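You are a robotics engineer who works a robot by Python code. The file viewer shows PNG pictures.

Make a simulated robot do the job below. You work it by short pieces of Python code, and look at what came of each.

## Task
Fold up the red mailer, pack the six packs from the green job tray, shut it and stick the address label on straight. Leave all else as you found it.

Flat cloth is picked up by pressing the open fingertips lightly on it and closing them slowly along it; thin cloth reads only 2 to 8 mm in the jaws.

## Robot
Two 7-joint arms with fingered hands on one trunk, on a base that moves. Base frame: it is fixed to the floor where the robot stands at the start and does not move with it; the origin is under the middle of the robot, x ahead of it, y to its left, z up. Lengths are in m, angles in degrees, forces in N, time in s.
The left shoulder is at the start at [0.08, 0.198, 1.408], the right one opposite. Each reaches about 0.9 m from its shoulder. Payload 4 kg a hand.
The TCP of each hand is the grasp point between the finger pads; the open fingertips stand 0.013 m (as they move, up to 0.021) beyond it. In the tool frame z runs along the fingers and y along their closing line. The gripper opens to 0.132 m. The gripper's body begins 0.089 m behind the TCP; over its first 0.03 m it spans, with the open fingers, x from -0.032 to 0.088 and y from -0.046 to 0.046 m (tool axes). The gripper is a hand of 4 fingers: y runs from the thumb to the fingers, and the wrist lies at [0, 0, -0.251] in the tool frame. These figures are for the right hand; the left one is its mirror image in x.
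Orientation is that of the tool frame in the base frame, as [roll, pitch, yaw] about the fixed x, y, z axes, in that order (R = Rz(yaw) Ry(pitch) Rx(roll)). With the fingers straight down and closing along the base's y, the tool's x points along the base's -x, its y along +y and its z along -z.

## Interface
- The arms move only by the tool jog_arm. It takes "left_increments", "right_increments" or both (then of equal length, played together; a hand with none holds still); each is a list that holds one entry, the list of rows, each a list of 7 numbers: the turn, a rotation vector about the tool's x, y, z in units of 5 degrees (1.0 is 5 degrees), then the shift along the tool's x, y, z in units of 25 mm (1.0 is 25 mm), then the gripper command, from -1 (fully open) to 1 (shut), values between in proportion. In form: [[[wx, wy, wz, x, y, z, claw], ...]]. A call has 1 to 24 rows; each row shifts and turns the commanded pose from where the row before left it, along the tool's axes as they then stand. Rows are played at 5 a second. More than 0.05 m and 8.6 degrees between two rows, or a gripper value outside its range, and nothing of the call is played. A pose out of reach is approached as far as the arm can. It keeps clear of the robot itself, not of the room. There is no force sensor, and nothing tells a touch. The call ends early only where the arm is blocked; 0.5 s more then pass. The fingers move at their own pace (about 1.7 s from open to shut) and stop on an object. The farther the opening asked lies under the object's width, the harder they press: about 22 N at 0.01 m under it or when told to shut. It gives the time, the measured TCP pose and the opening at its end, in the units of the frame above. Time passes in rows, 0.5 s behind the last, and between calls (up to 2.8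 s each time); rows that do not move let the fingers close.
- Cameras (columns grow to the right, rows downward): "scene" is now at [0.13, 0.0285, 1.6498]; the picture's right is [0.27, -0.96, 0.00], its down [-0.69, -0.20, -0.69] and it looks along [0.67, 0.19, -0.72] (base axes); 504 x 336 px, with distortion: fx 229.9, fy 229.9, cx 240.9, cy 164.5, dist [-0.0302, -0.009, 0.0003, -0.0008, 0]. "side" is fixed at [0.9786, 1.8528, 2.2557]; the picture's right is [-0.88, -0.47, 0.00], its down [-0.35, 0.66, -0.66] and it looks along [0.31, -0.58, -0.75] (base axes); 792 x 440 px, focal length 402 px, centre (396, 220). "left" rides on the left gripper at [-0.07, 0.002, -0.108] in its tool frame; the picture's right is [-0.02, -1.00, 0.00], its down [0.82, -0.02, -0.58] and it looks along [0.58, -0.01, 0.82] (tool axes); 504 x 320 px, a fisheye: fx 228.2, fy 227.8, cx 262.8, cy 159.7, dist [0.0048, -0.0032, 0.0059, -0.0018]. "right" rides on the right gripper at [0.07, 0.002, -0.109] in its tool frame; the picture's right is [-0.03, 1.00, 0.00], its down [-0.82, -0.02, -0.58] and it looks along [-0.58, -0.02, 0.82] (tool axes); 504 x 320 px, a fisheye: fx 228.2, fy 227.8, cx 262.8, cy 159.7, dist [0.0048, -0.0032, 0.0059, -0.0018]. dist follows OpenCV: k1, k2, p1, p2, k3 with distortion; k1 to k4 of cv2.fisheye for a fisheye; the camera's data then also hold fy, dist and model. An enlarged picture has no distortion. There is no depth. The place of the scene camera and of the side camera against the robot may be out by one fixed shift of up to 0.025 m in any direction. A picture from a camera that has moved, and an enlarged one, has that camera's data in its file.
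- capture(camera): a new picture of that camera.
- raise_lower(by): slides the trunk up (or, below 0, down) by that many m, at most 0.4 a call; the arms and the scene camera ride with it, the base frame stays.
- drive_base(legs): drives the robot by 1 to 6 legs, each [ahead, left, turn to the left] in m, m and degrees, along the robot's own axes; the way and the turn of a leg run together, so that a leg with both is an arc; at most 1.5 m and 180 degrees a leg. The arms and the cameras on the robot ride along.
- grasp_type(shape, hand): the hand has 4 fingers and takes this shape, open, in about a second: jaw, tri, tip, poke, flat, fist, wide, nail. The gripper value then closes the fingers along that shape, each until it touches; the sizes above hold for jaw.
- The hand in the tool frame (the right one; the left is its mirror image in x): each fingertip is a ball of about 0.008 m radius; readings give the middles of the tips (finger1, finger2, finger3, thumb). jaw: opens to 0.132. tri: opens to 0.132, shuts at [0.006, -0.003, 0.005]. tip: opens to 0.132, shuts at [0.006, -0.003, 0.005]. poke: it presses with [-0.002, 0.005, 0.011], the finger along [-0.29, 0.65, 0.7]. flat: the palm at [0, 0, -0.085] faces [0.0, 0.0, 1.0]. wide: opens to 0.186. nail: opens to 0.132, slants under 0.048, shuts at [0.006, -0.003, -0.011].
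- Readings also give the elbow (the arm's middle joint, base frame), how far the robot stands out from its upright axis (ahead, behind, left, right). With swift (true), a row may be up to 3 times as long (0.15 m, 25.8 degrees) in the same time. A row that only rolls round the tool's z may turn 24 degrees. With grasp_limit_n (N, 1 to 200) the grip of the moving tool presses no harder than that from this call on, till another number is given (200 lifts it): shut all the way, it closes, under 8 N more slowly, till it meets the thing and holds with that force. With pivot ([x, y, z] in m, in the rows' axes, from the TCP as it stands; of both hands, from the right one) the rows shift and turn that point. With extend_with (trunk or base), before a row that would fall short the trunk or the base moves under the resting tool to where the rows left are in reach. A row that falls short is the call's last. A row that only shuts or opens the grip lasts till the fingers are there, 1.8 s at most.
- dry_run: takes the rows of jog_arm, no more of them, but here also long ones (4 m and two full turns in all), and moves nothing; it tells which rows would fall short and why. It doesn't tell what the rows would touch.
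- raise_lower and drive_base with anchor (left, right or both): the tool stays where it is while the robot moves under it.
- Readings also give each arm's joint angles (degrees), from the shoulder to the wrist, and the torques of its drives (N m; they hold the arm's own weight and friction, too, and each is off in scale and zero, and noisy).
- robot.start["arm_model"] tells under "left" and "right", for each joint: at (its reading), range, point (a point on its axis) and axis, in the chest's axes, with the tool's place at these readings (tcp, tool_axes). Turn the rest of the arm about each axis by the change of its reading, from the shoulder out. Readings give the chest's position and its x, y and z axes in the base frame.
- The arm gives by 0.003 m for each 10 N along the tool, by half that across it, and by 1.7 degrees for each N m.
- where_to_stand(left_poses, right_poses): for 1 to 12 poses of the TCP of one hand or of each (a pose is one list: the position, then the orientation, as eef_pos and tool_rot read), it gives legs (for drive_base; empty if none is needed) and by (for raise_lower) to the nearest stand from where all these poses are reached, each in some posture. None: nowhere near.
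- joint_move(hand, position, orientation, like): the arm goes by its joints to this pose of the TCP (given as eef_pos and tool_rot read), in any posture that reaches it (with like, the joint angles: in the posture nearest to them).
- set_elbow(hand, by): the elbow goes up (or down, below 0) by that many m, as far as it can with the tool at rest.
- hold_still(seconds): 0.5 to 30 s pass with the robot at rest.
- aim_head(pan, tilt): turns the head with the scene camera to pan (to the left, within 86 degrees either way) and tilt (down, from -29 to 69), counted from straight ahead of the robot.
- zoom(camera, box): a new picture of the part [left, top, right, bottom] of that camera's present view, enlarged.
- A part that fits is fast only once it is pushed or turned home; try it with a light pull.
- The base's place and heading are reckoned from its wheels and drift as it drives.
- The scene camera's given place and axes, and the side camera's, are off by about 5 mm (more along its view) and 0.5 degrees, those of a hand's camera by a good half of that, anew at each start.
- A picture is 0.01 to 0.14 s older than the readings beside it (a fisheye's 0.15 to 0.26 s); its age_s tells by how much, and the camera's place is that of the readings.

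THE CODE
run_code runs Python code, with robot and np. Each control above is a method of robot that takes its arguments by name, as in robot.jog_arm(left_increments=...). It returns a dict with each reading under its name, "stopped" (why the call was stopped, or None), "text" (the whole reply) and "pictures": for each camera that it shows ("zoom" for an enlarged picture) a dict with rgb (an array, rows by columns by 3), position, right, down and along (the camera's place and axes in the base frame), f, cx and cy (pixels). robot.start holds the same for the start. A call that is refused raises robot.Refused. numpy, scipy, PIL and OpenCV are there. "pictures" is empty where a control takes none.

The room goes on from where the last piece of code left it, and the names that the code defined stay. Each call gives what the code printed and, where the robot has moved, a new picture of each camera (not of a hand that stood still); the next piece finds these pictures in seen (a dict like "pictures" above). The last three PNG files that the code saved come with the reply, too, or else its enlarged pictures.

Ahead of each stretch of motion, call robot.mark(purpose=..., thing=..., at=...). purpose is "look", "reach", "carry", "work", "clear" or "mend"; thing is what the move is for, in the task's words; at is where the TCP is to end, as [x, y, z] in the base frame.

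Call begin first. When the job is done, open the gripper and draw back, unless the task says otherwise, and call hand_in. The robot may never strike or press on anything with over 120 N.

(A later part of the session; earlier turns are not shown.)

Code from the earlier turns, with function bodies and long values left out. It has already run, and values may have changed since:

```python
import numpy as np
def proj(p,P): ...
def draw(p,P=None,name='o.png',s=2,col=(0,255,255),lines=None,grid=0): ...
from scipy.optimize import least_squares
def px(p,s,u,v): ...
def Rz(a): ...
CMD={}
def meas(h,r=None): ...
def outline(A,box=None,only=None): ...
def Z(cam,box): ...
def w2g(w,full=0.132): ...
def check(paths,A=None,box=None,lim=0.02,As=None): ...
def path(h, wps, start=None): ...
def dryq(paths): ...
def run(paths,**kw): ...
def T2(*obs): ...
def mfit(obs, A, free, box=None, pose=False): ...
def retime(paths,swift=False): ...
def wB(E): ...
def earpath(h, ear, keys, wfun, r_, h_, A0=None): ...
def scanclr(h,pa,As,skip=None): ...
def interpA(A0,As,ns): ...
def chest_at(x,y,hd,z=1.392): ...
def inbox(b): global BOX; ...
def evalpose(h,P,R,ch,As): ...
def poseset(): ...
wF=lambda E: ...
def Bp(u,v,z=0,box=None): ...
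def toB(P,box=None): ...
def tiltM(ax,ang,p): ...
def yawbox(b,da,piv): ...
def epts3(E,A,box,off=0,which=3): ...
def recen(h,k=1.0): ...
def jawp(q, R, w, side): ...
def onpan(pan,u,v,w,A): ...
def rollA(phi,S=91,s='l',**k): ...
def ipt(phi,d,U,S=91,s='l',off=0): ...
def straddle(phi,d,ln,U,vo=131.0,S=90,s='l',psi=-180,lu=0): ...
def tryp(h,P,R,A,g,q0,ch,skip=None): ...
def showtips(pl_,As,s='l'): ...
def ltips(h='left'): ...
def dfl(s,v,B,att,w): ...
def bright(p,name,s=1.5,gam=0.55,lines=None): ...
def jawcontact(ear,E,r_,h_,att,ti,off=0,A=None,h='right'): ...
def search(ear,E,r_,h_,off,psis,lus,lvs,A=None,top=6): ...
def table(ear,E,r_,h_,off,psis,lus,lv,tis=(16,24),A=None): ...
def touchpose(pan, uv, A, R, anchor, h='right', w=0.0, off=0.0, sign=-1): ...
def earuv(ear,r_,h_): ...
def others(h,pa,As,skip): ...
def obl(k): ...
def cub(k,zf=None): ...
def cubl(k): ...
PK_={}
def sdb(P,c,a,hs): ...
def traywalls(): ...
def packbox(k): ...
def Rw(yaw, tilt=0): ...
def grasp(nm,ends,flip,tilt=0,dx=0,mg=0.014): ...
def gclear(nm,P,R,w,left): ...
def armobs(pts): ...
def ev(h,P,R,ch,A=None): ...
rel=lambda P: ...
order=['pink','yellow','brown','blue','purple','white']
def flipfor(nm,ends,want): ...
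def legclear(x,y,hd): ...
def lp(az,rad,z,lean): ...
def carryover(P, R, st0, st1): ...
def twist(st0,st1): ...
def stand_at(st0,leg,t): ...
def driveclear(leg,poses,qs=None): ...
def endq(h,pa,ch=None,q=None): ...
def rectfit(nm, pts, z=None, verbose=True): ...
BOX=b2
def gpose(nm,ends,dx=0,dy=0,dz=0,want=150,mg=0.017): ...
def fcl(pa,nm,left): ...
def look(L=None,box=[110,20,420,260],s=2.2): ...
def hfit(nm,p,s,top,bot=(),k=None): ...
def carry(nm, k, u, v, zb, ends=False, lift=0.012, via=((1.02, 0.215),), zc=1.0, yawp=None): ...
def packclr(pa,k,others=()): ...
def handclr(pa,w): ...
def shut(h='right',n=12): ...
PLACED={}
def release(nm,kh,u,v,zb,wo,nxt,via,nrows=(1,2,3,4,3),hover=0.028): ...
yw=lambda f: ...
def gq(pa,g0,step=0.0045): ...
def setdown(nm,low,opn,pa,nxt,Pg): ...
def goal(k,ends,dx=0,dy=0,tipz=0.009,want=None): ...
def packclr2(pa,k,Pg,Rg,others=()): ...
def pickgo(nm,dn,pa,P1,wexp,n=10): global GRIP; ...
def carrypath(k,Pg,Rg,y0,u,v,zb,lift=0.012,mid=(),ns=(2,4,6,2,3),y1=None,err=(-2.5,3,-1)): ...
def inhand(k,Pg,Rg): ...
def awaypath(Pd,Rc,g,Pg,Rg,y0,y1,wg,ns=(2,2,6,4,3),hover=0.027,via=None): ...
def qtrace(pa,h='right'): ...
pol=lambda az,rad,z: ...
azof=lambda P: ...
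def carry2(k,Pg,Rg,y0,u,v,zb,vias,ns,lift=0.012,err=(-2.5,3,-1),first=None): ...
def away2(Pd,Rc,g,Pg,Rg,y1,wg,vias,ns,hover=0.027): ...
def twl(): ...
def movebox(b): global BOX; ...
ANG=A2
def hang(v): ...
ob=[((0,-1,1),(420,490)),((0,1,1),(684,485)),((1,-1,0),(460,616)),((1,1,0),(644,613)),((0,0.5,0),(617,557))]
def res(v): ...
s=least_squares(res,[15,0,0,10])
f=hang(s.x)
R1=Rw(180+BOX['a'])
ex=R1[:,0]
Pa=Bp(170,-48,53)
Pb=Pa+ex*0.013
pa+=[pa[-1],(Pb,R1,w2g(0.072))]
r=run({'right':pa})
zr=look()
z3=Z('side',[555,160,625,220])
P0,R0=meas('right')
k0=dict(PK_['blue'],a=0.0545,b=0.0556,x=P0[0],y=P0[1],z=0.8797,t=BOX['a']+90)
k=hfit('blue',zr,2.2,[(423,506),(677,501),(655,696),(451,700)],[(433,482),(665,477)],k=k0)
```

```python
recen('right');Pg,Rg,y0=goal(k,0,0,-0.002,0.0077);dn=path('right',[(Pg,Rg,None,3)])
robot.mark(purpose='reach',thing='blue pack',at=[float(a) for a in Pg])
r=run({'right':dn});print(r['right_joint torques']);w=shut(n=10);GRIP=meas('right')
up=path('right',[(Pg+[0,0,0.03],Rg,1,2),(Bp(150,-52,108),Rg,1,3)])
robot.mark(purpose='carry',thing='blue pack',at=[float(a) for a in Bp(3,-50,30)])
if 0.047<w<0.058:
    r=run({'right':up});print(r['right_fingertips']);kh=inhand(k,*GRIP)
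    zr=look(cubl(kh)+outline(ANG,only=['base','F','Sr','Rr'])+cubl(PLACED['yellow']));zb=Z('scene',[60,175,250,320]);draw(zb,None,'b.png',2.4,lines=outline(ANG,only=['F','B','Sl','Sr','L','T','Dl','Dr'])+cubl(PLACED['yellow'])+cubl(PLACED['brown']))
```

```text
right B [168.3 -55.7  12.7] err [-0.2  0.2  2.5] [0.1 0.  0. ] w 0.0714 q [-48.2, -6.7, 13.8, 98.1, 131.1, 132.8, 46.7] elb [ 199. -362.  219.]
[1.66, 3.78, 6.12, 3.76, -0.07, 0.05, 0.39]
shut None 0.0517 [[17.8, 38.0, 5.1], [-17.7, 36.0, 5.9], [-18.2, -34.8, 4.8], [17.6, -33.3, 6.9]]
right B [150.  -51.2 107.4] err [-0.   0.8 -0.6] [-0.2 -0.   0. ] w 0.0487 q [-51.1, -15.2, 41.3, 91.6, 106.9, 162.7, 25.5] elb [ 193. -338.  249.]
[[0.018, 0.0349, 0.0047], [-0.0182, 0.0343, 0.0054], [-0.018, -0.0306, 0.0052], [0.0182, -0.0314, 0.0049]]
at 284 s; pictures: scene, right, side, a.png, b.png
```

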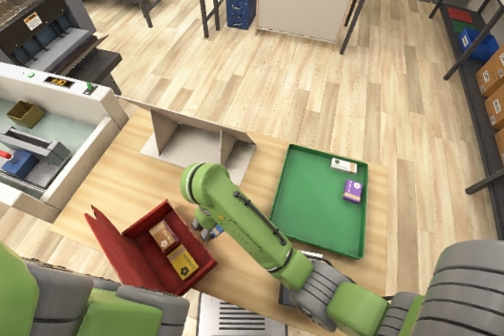

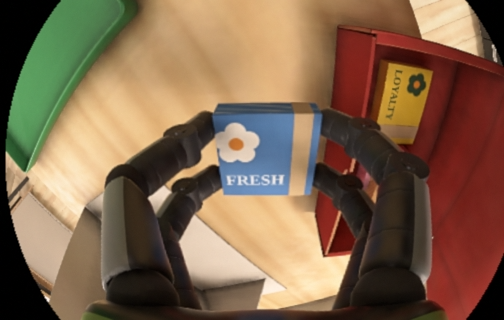

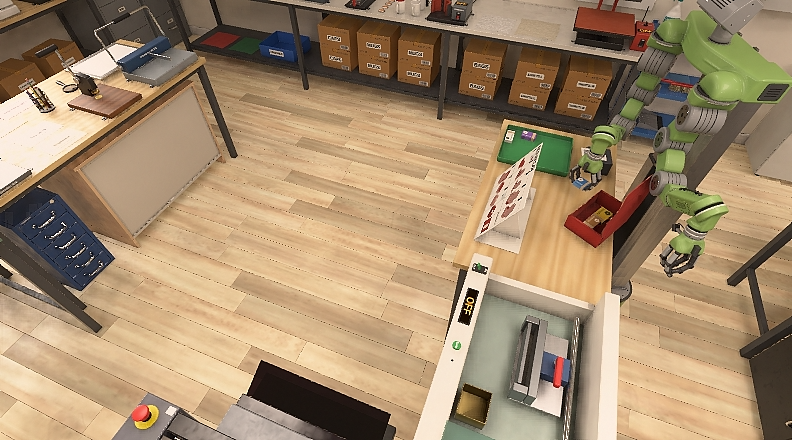

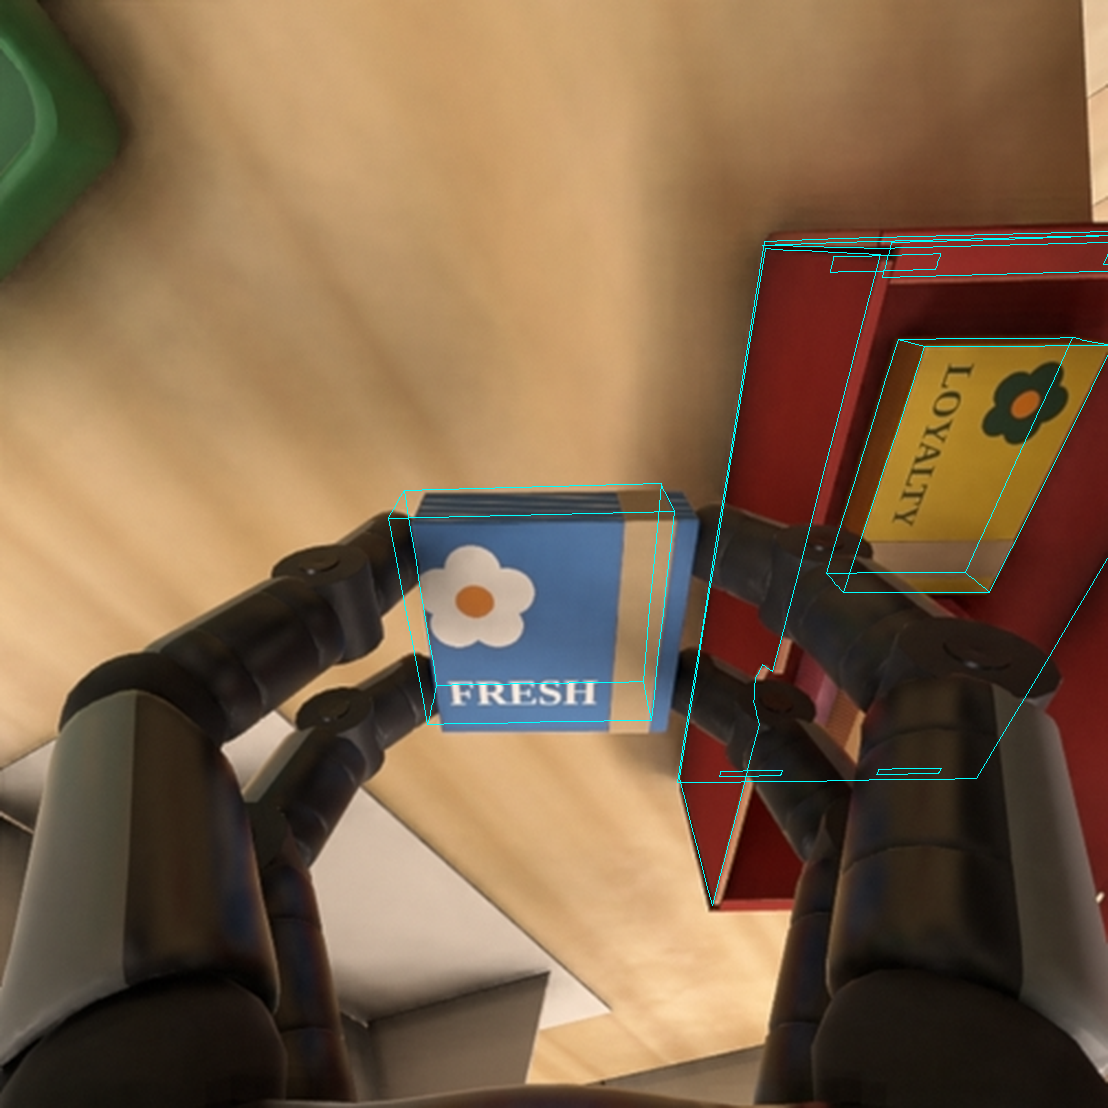

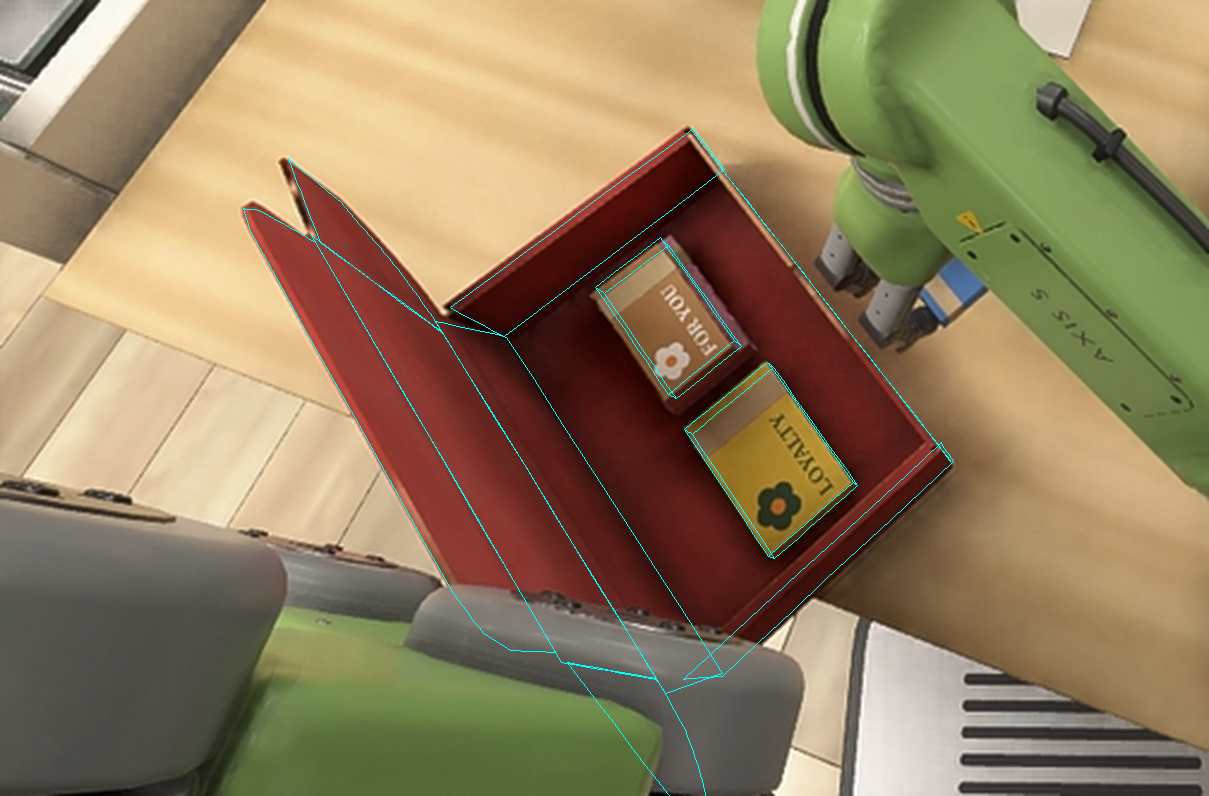

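```python
kh=hfit('blue',zr,2.2,[(412,522),(699,518),(667,731),(443,732)],[(424,493),(684,491)],k=kh)
P0,R0=meas('right');o=(np.array([kh['x'],kh['y'],kh['z']])-P0)@R0;print(o);o[1]=0.001
R1=Rw(180+BOX['a']);P1=Bp(4,-51,17)-R1@o;q1=toB(P1);print(q1)
pa=path('right',[(Bp(70,q1[1],111),R1,1,2),(Bp(q1[0]+6,q1[1],100),R1,1,3),(Bp(q1[0]+1,q1[1],70),R1,1,2),(P1+[0,0,0.011],R1,1,2)])
pb=[(P,R,w2g(0.052)) for P,R,g in pa];check({'right':pb},lim=0.05);packclr2(pa,kh,P0,R0);qtrace(pa);print(dryq({'right':pa}));scanclr('right',pb,[ANG])
```

```text
blue [-3.7  2.2  2.  -0.8] res [-0.7  0.2  0.5  0.8  0.6 -1.  -0.5 -0.8 -0.   0.4  0.2  0.1]
[-0.0004  0.0043  0.0136]
[  5.     -51.3683  30.6367]
9 rows; right/fing/F 16@8, self 22@5, right/body/T 26@8, right/body/L 39@6 {'right': array([-72.,   5.,  12.,  91., 127., 139.,  66.])}
pack: F25 F25 F26 F38 Rr37 Rr35 Ir35 yellow26 yellow12
radius/q2 359/-13 370/-10 380/-7 390/-3 395/-1 397/1 397/3 398/4 398/5
every row is in reach
0:F25 1:F33 2:F24 3:F28 4:L32 5:F29 6:F22 7:F20 8:F16
at 284 s; pictures: scene, side
```

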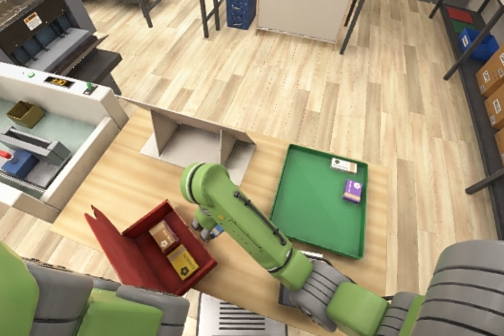

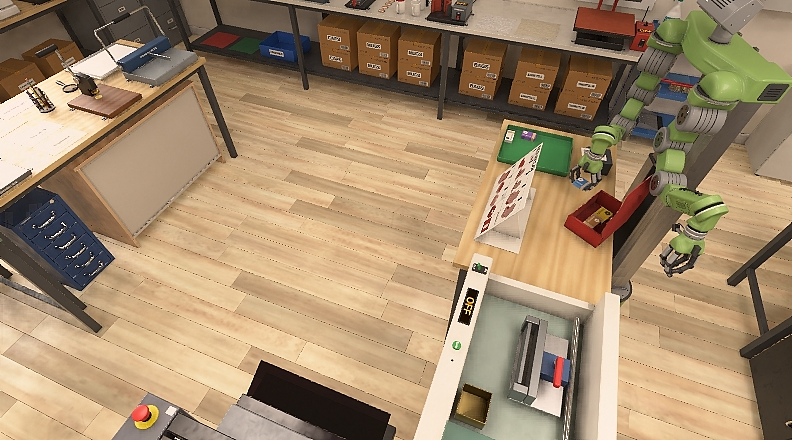

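```python
r=run(retime({'right':pa}));GRIP=(P0,R0);k=kh;kh=inhand(k,*GRIP);print(toB([kh['x'],kh['y'],kh['z']]))
zr=look(cubl(kh)+outline(ANG,only=['base','F','Sr','Rr'])+cubl(PLACED['yellow']));z3=Z('side',[555,160,665,260]);draw(z3,None,'c.png',1.6,lines=outline(ANG,only=['F','B','Sl','Sr','L','T','Dl','Dr']))
```

```text
right B [  6.6 -54.8  38.4] err [ 1.6 -3.4 -3.2] [-0.1 -0.   0.1] w 0.0487 q [-72.2, -4.8, 29.6, 80.2, 130.9, 133.0, 70.6] elb [ 158. -318.  248.]
[  6.643  -54.4083  24.7627]
at 287 s; pictures: scene, right, side, a.png, c.png
```

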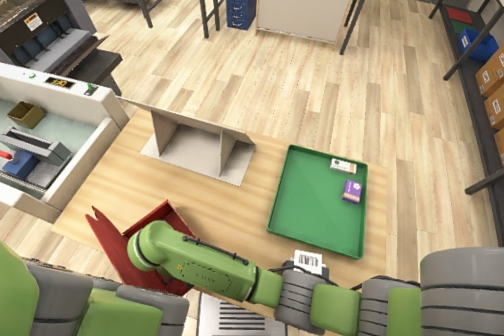

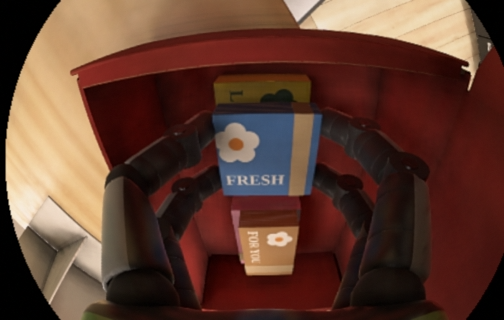

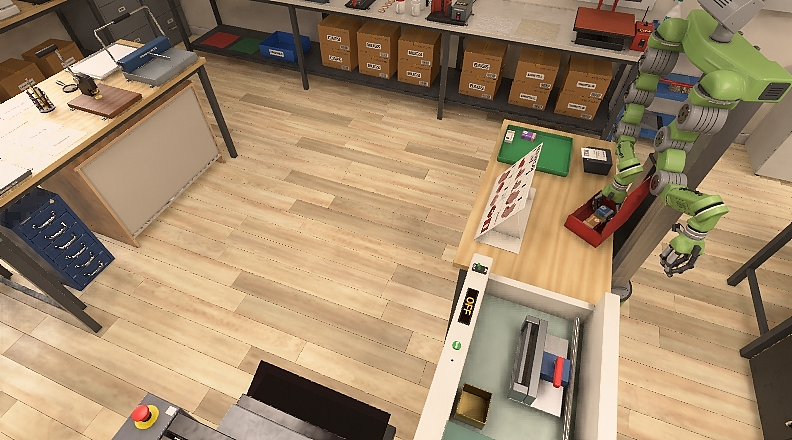

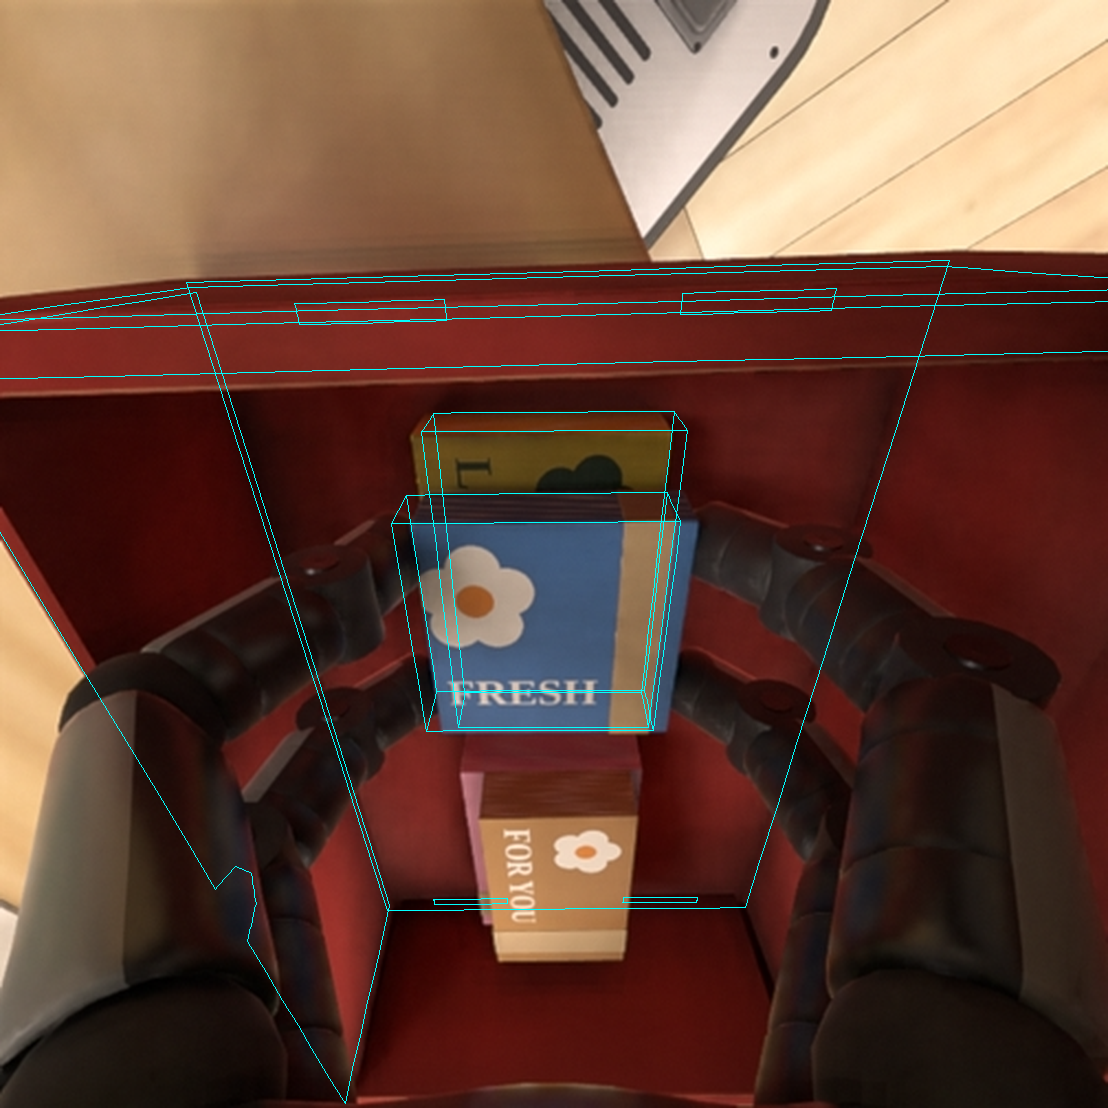

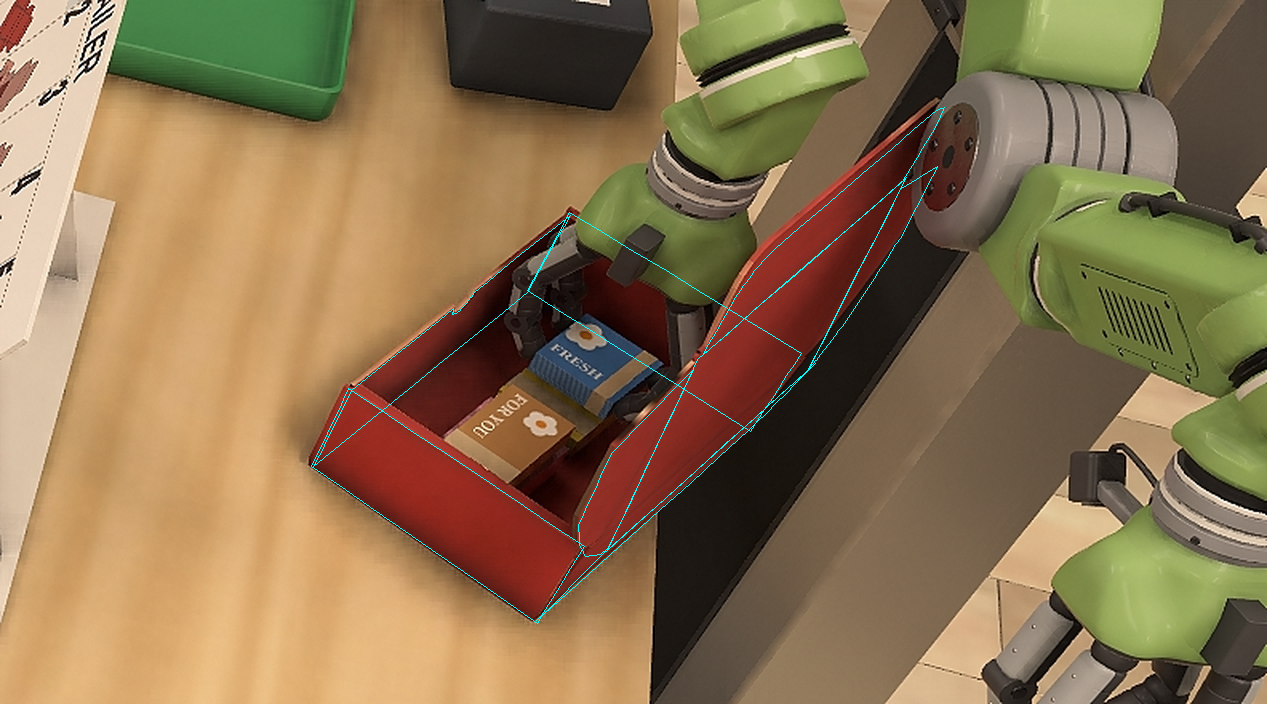

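```python
recen('right')
low,opn,Pd,Rc=release('blue',kh,6,-51,17.3,0.068,None,None);PLACED['blue']['z']=0.8821+0.0162
robot.mark(purpose='carry',thing='blue pack',at=[float(a) for a in Pd])
r=run({'right':low+low[-1:]+opn});print(r['right_joint torques'],r['right_fingertips'])
g=CMD['right'][2];q0=toB(CMD['right'][0]);bT={'O':np.array([0.825,0.385,0.8821]),'a':-5.0}
qc=np.array([19,q0[1],53.]);wps=[(Bp(q0[0],q0[1],50),Rc,g,2),(Bp(*qc),Rc,g,2)]
for t in(0.25,0.5,0.75,1):
    b={'O':BOX['O']+(bT['O']-BOX['O'])*t,'a':BOX['a']+(bT['a']-BOX['a'])*t};wps.append((Bp(qc[0]+2,*qc[1:],box=b),Rz(b['a']-BOX['a'])@Rc,g,2 if t<1 else 3))
pa=path('right',wps);scanclr('right',pa[:4],[ANG]);qtrace(pa);print(dryq({'right':pa}))
zr=look(cubl(PLACED['blue'])+outline(ANG,only=['base','F','Sr','Rr']))
```

```text
right B [  5.6 -49.4  32.7] err [-0.4  1.9  1.8] [-0.1 -0.   0.1] w 0.0682 q [-72.1, -3.5, 28.3, 79.3, 132.3, 131.0, 71.8] elb [ 155. -314.  247.]
[1.13, 7.88, 10.88, 6.3, -0.15, 0.21, 0.39] [[0.0183, 0.0425, 0.0045], [-0.0178, 0.0427, 0.0047], [-0.0182, -0.0407, 0.0051], [0.0175, -0.0423, 0.0054]]
0:F10 1:F11 2:F7 3:F-2
radius/q2 397/-4 397/-4 395/-5 391/-6 386/-7 380/-9 377/-10 373/-11 370/-12 368/-13 367/-13 366/-13 366/-14
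every row is in reach
at 288 s; pictures: scene, right, side, a.png
```

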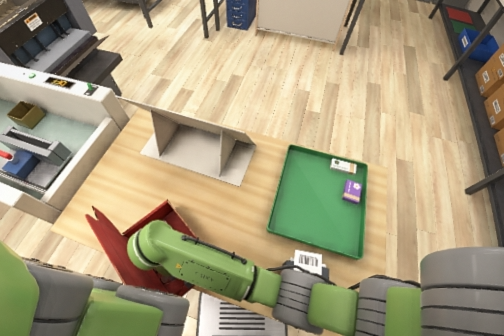

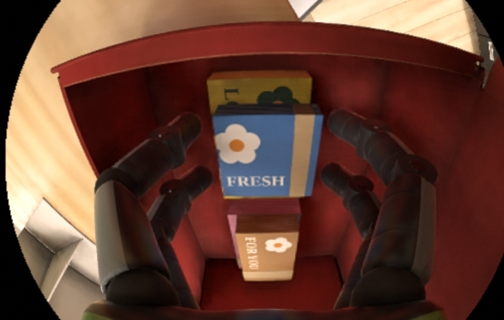

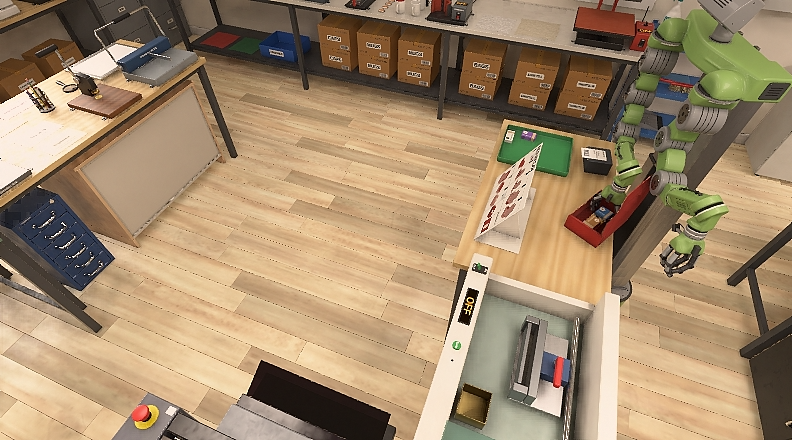

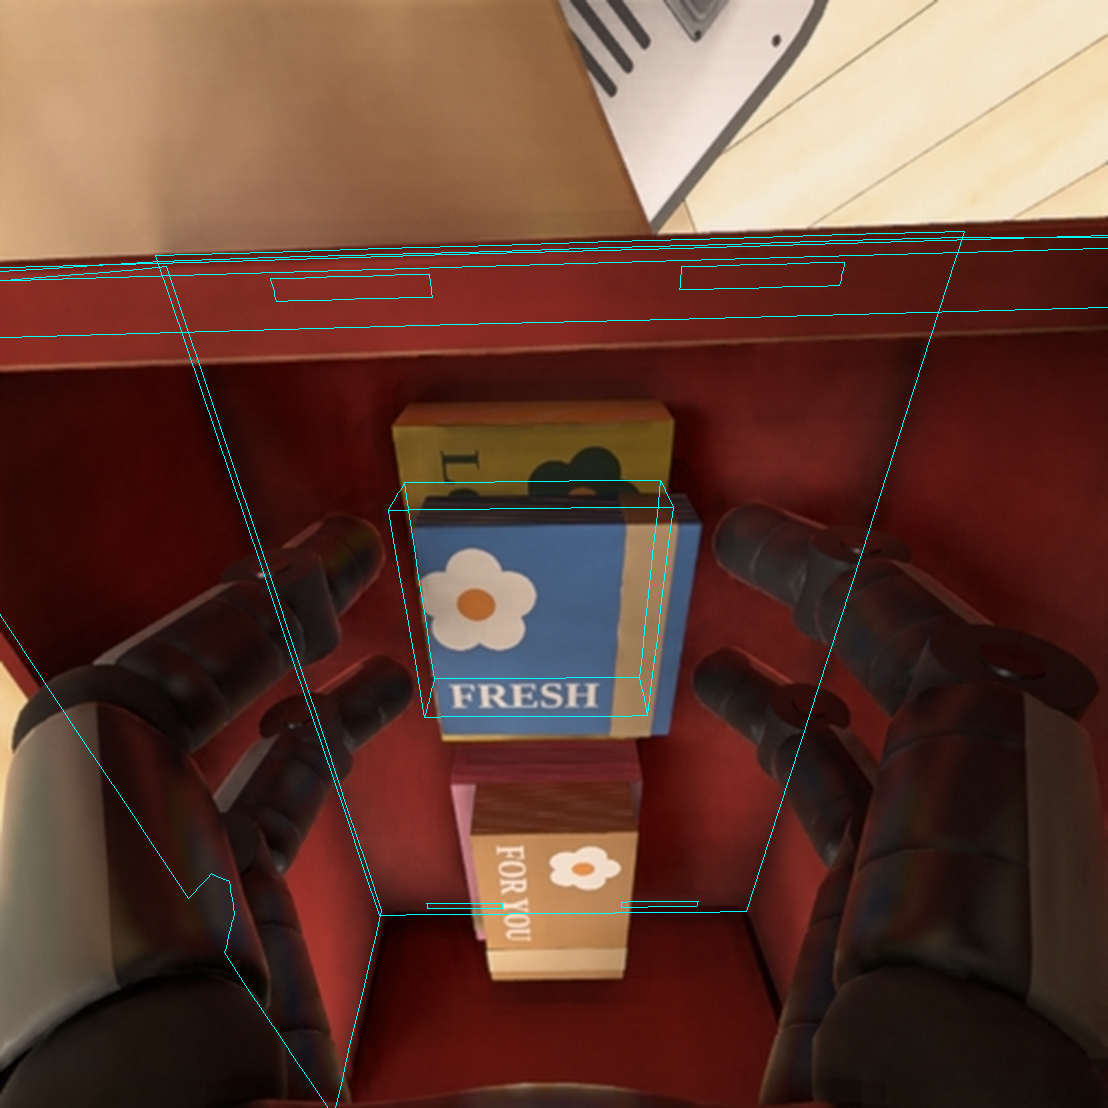

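```python
qc=np.array([19,q0[1],53.5]);wps=[(Bp(q0[0],q0[1],52),Rc,g,2),(Bp(*qc),Rc,g,2)]
for t in(0.25,0.5,0.75,1):
    b={'O':BOX['O']+(bT['O']-BOX['O'])*t,'a':BOX['a']+(bT['a']-BOX['a'])*t};wps.append((Bp(qc[0]+2,*qc[1:],box=b),Rz(b['a']-BOX['a'])@Rc,g,2 if t<1 else 3))
pa=path('right',wps)
robot.mark(purpose='mend',thing='red mailer',at=[float(a) for a in pa[-1][0]])
r=run({'right':pa});print(r['right_joint torques'],r['right_fingertips'])
L=outline(ANG,box=bT,only=['base','F','B','Sl','Sr','L','T','Dl','Dr'])
zr=look(L);zb=Z('scene',[100,165,270,300]);draw(zb,None,'b.png',2.4,lines=L);z3=Z('side',[545,145,645,245]);draw(z3,None,'c.png',2,lines=L)
```

```text
right B [131.9 -37.3  55.9] err [0.  0.9 2.4] [ 0.1  0.3 -0.2] w 0.0683 q [-53.5, -14.2, 39.1, 82.4, 128.7, 136.7, 32.0] elb [ 189. -336.  251.]
[1.17, 6.02, 10.91, 5.95, -0.41, 0.01, 0.4] [[0.0178, 0.042, 0.0051], [-0.018, 0.0426, 0.0048], [-0.0178, -0.0422, 0.005], [0.0175, -0.0423, 0.0054]]
at 291 s; pictures: scene, right, side, a.png, b.png, c.png
```

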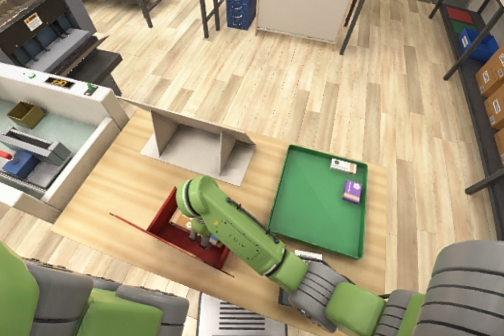

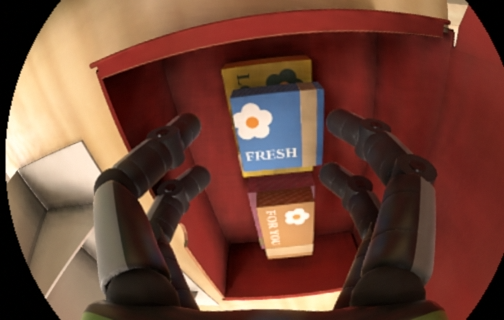

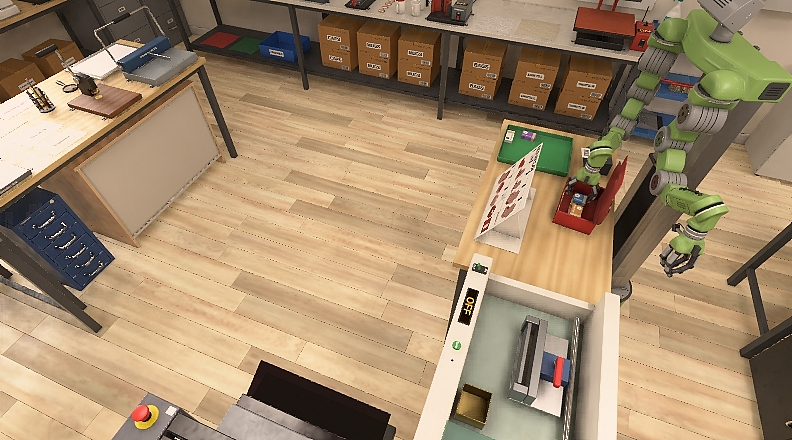

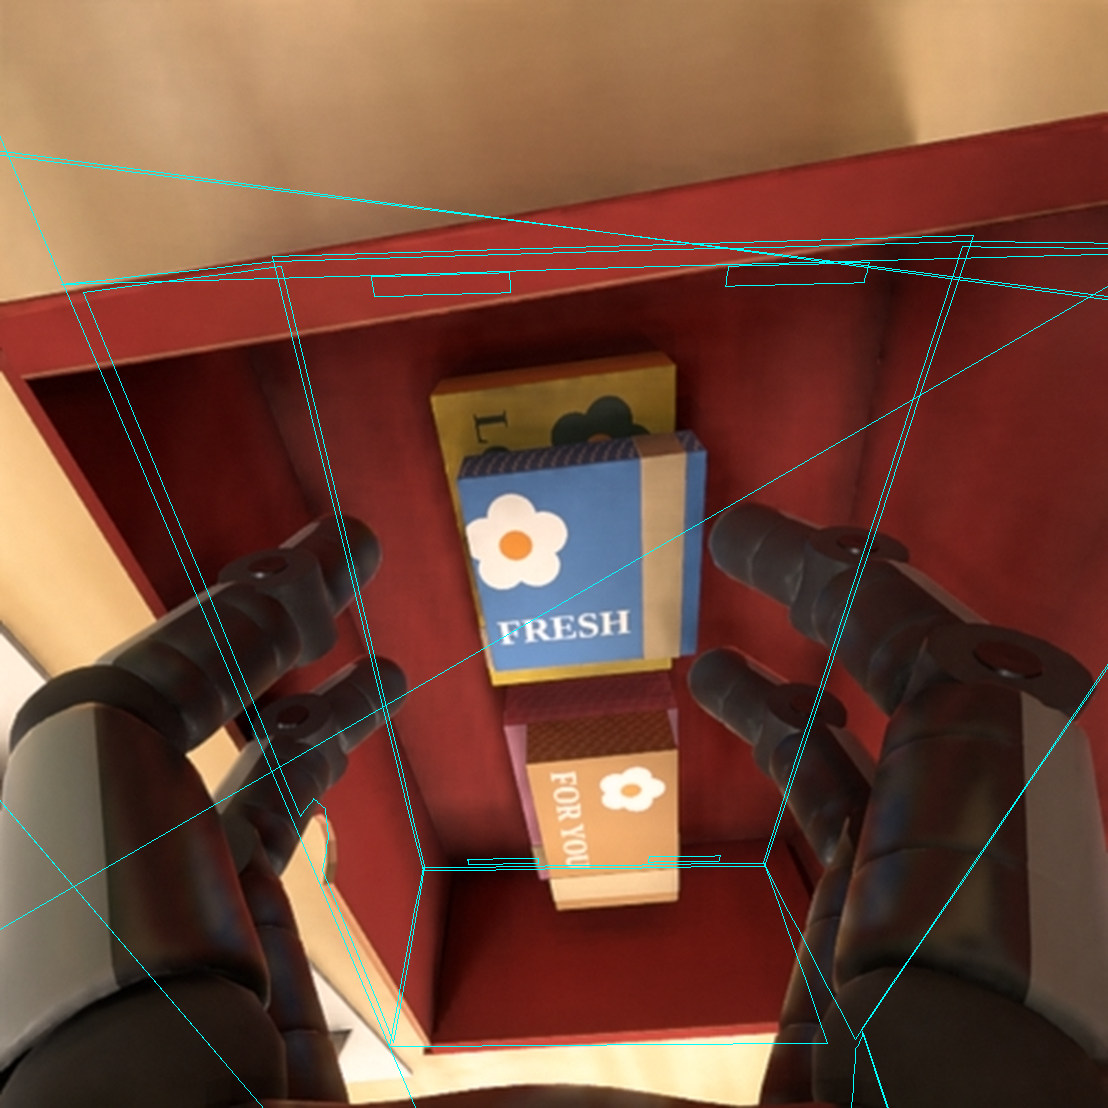

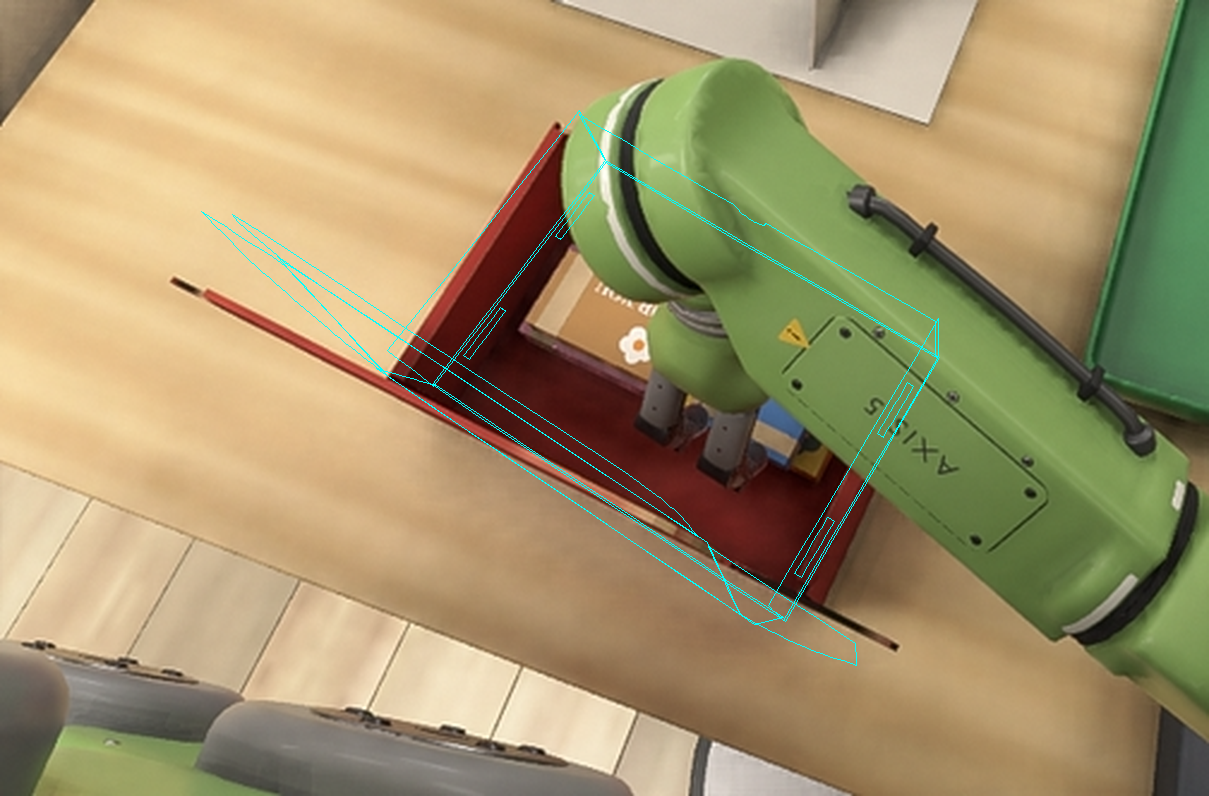

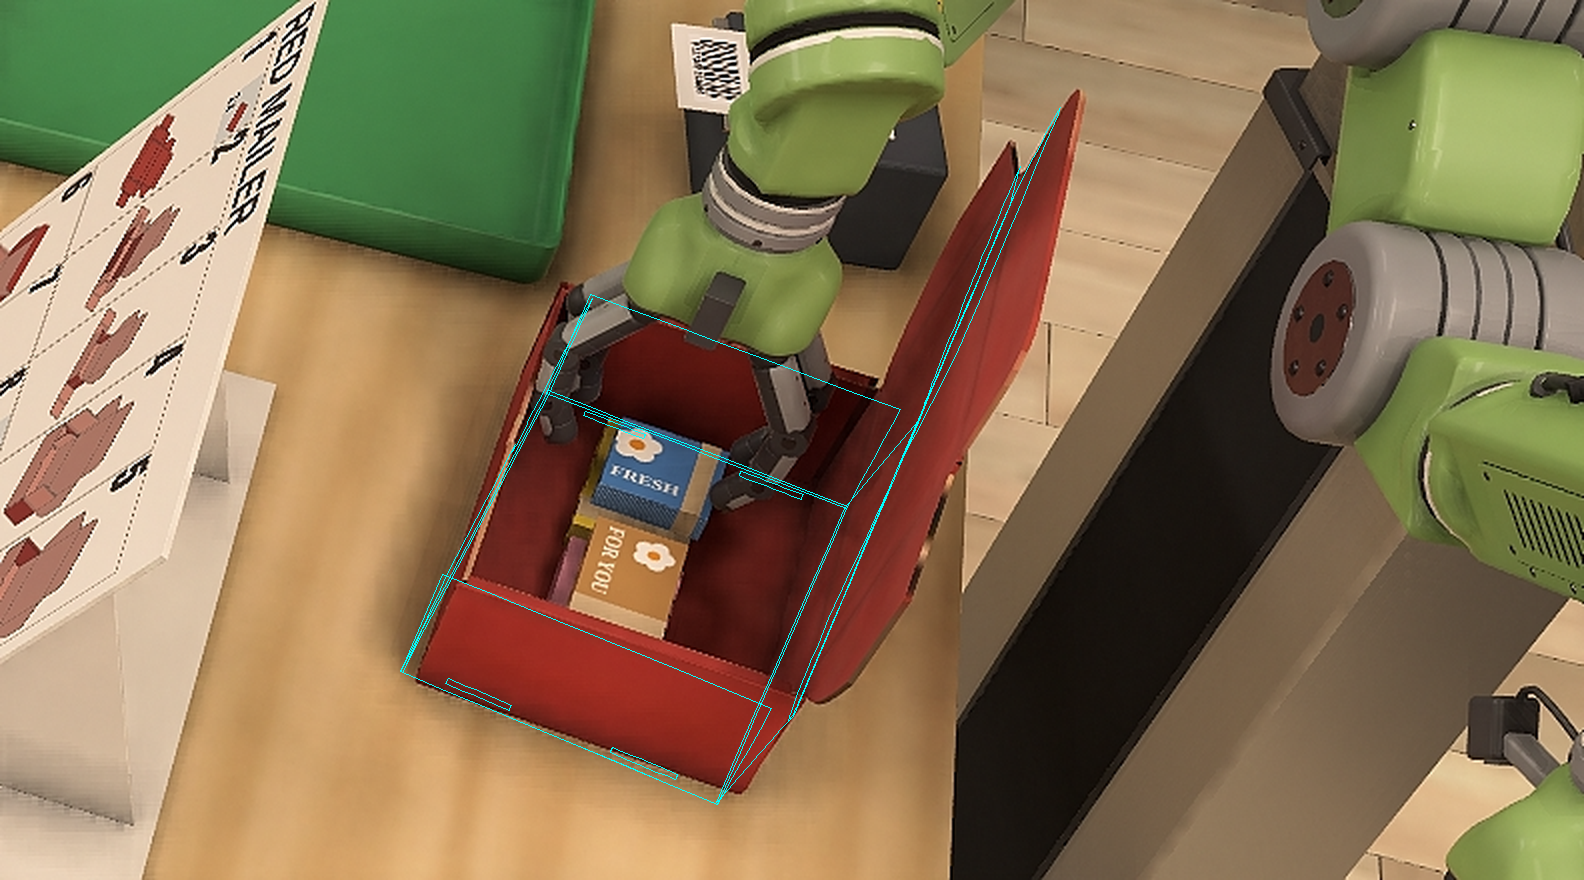

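```python
obs=[(zb,2.4,'Rl',(76.5,194),(555,127)),(zb,2.4,'Dl',(-278,174.5),(172,280)),(zb,2.4,'Dr',(-278,-174.5),(898,648)),(zb,2.4,'Rl',(-76.5,194),(390,372)),
(z3,2,'base',(80,120.5),(417,682)),(z3,2,'base',(-80,120.5),(741,794)),(z3,2,'F',(152.5,-118.5),(564,284)),(z3,2,'Sl',(80,194),(457,588)),(z3,2,'Dr',(-278,-174.5),(1013,143)),
(zr,2.2,'F',(152.5,118.5),(426,1050)),(zr,2.2,'F',(141.5,0),(333,850)),(zr,2.2,'base',(80,114),(443,874)),(zr,2.2,'base',(-80,114),(783,841))]
A2,b2=mfit(obs,dict(ANG,F=87,L=7),['F','L','B'],box=dict(bT,a=0.),pose=True);print(b2)
movebox(b2);ANG=A2;print(toB(meas('right')[0]))
for n,top in(('blue',[(459,478),(706,451),(695,653),(494,670)]),('brown',[(529,764),(678,750),(678,901),(557,910)])):
    PLACED[n]=hfit(n,zr,2.2,top,k=PLACED[n]);print(toB([PLACED[n]['x'],PLACED[n]['y'],PLACED[n]['z']]),PLACED[n]['t']-BOX['a'])
recen('right');Pc,Rc,g=CMD['right'];q0=toB(Pc)
Pg,Rg,wg=gpose('purple',1,-0.005,0,0.001,want=180,mg=0.017);print(gclear('purple',Pg,Rg,wg,order[4:]),azof(Pg))
yp=PK_['purple']['t']+180;yw=lambda f:Rw(175+(yp-175)*f)
pa=path('right',[(Bp(q0[0]-10,q0[1],q0[2]+14),Rc,g,2),(Bp(q0[0]-4,q0[1]-4,112),Rc,g,2),(pol(50,0.36,1.0),yw(0.3),g,4),(pol(14,0.39,0.975),yw(0.9),w2g(wg),5),(Pg+[0,0,0.029],Rg,w2g(wg),4)])
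qtrace(pa);scanclr('right',pa[:8],[ANG]);check({'right':pa},lim=0.035);fcl(pa,'purple',order[4:]);d=dryq({'right':pa});print(d)
```

```text
[ 3.6 -3.   1.2] {'F': 93.0, 'L': -1.3, 'B': 86.2} [ 0.9 -1.4 -0.6  0.9 -2.6 -2.2  3.2 -0.9 -1.   2.6  0.5  1.7 -0.8  5.9  0.5  0.9 -0.7  1.6  0.3 -1.  -2.8 -8.2 -0.5 -3.2  3.4 -0.7]
{'O': array([0.8286, 0.382 , 0.8821]), 'a': 1.203030830040097}
[ 12.2058 -49.4389  55.9   ]
blue [-7.3 -0.4  1.3 -0.9] res [-0.8  0.2  0.5  0.7  0.2 -0.5  0.1 -0.6]
[ -1.344  -51.2312  17.5167] 88.38390298550091
brown [-3.9 -3.   2.5  0.1] res [-0.1 -0.3  0.   0.1 -0.6  0.3  0.7 -0.1]
[ 0.0562 48.0825 23.4005] 89.68492663133411
('white', 9.7) -0.8631711856711516
radius/q2 365/-14 365/-15 364/-17 362/-19 358/-20 353/-22 355/-23 359/-23 362/-23 366/-23 374/-21 383/-19 390/-18 395/-16 400/-15 405/-13 407/-12
0:F8 1:F15 2:F24 3:L33 4:F29 5:Rr33 6:Sr31 7:card47
17 rows; right/tip/tray -1@16, right/fing/F 8@0, right/tip/F 13@0 {'right': array([ 26., -12.,  51.,  61., 137., 124., -47.])}
wN127 wN129 wN135 wN140 wN130 wL114 wL93 wL78 wL71 wL67 wL71 wL93 white73 purple58 purple39 purple28 purple17
every row is in reach
at 291 s; pictures: scene, side
```

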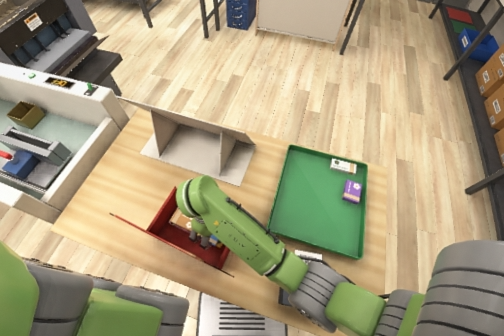

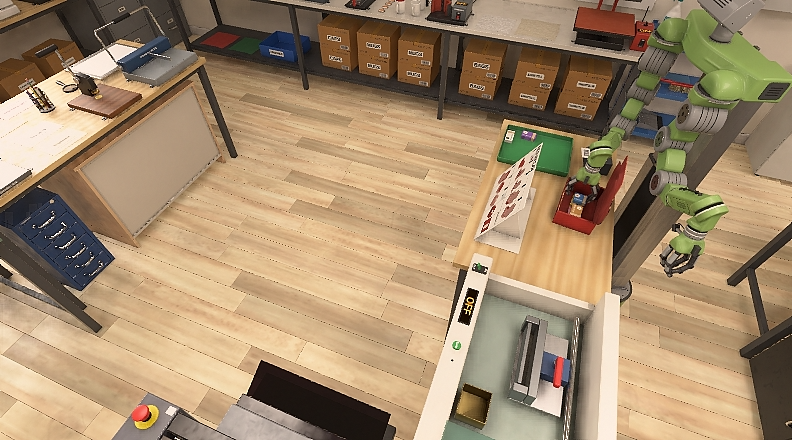

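```python
robot.mark(purpose='reach',thing='purple pack',at=[float(a) for a in Pg])
r=run({'right':gq(retime({'right':pa})['right'],g)})
zr=look(cubl(PK_['purple'])+cubl(PK_['white'])+twl());zb=Z('scene',[105,175,265,290]);draw(zb,None,'b.png',2.5,lines=outline(ANG,only=['F','B','Sl','Sr','Rl','Rr','L','T','Dl','Dr']))
```

```text
right B [ 336.2 -424.6   45.6] err [-0.7 -1.6 -0.3] [-0.1  0.1 -0.4] w 0.0877 q [26.1, -11.7, 49.9, 62.4, 135.8, 125.4, -48.0] elb [  29. -410.  275.]
at 296 s; pictures: scene, right, side, a.png, b.png
```

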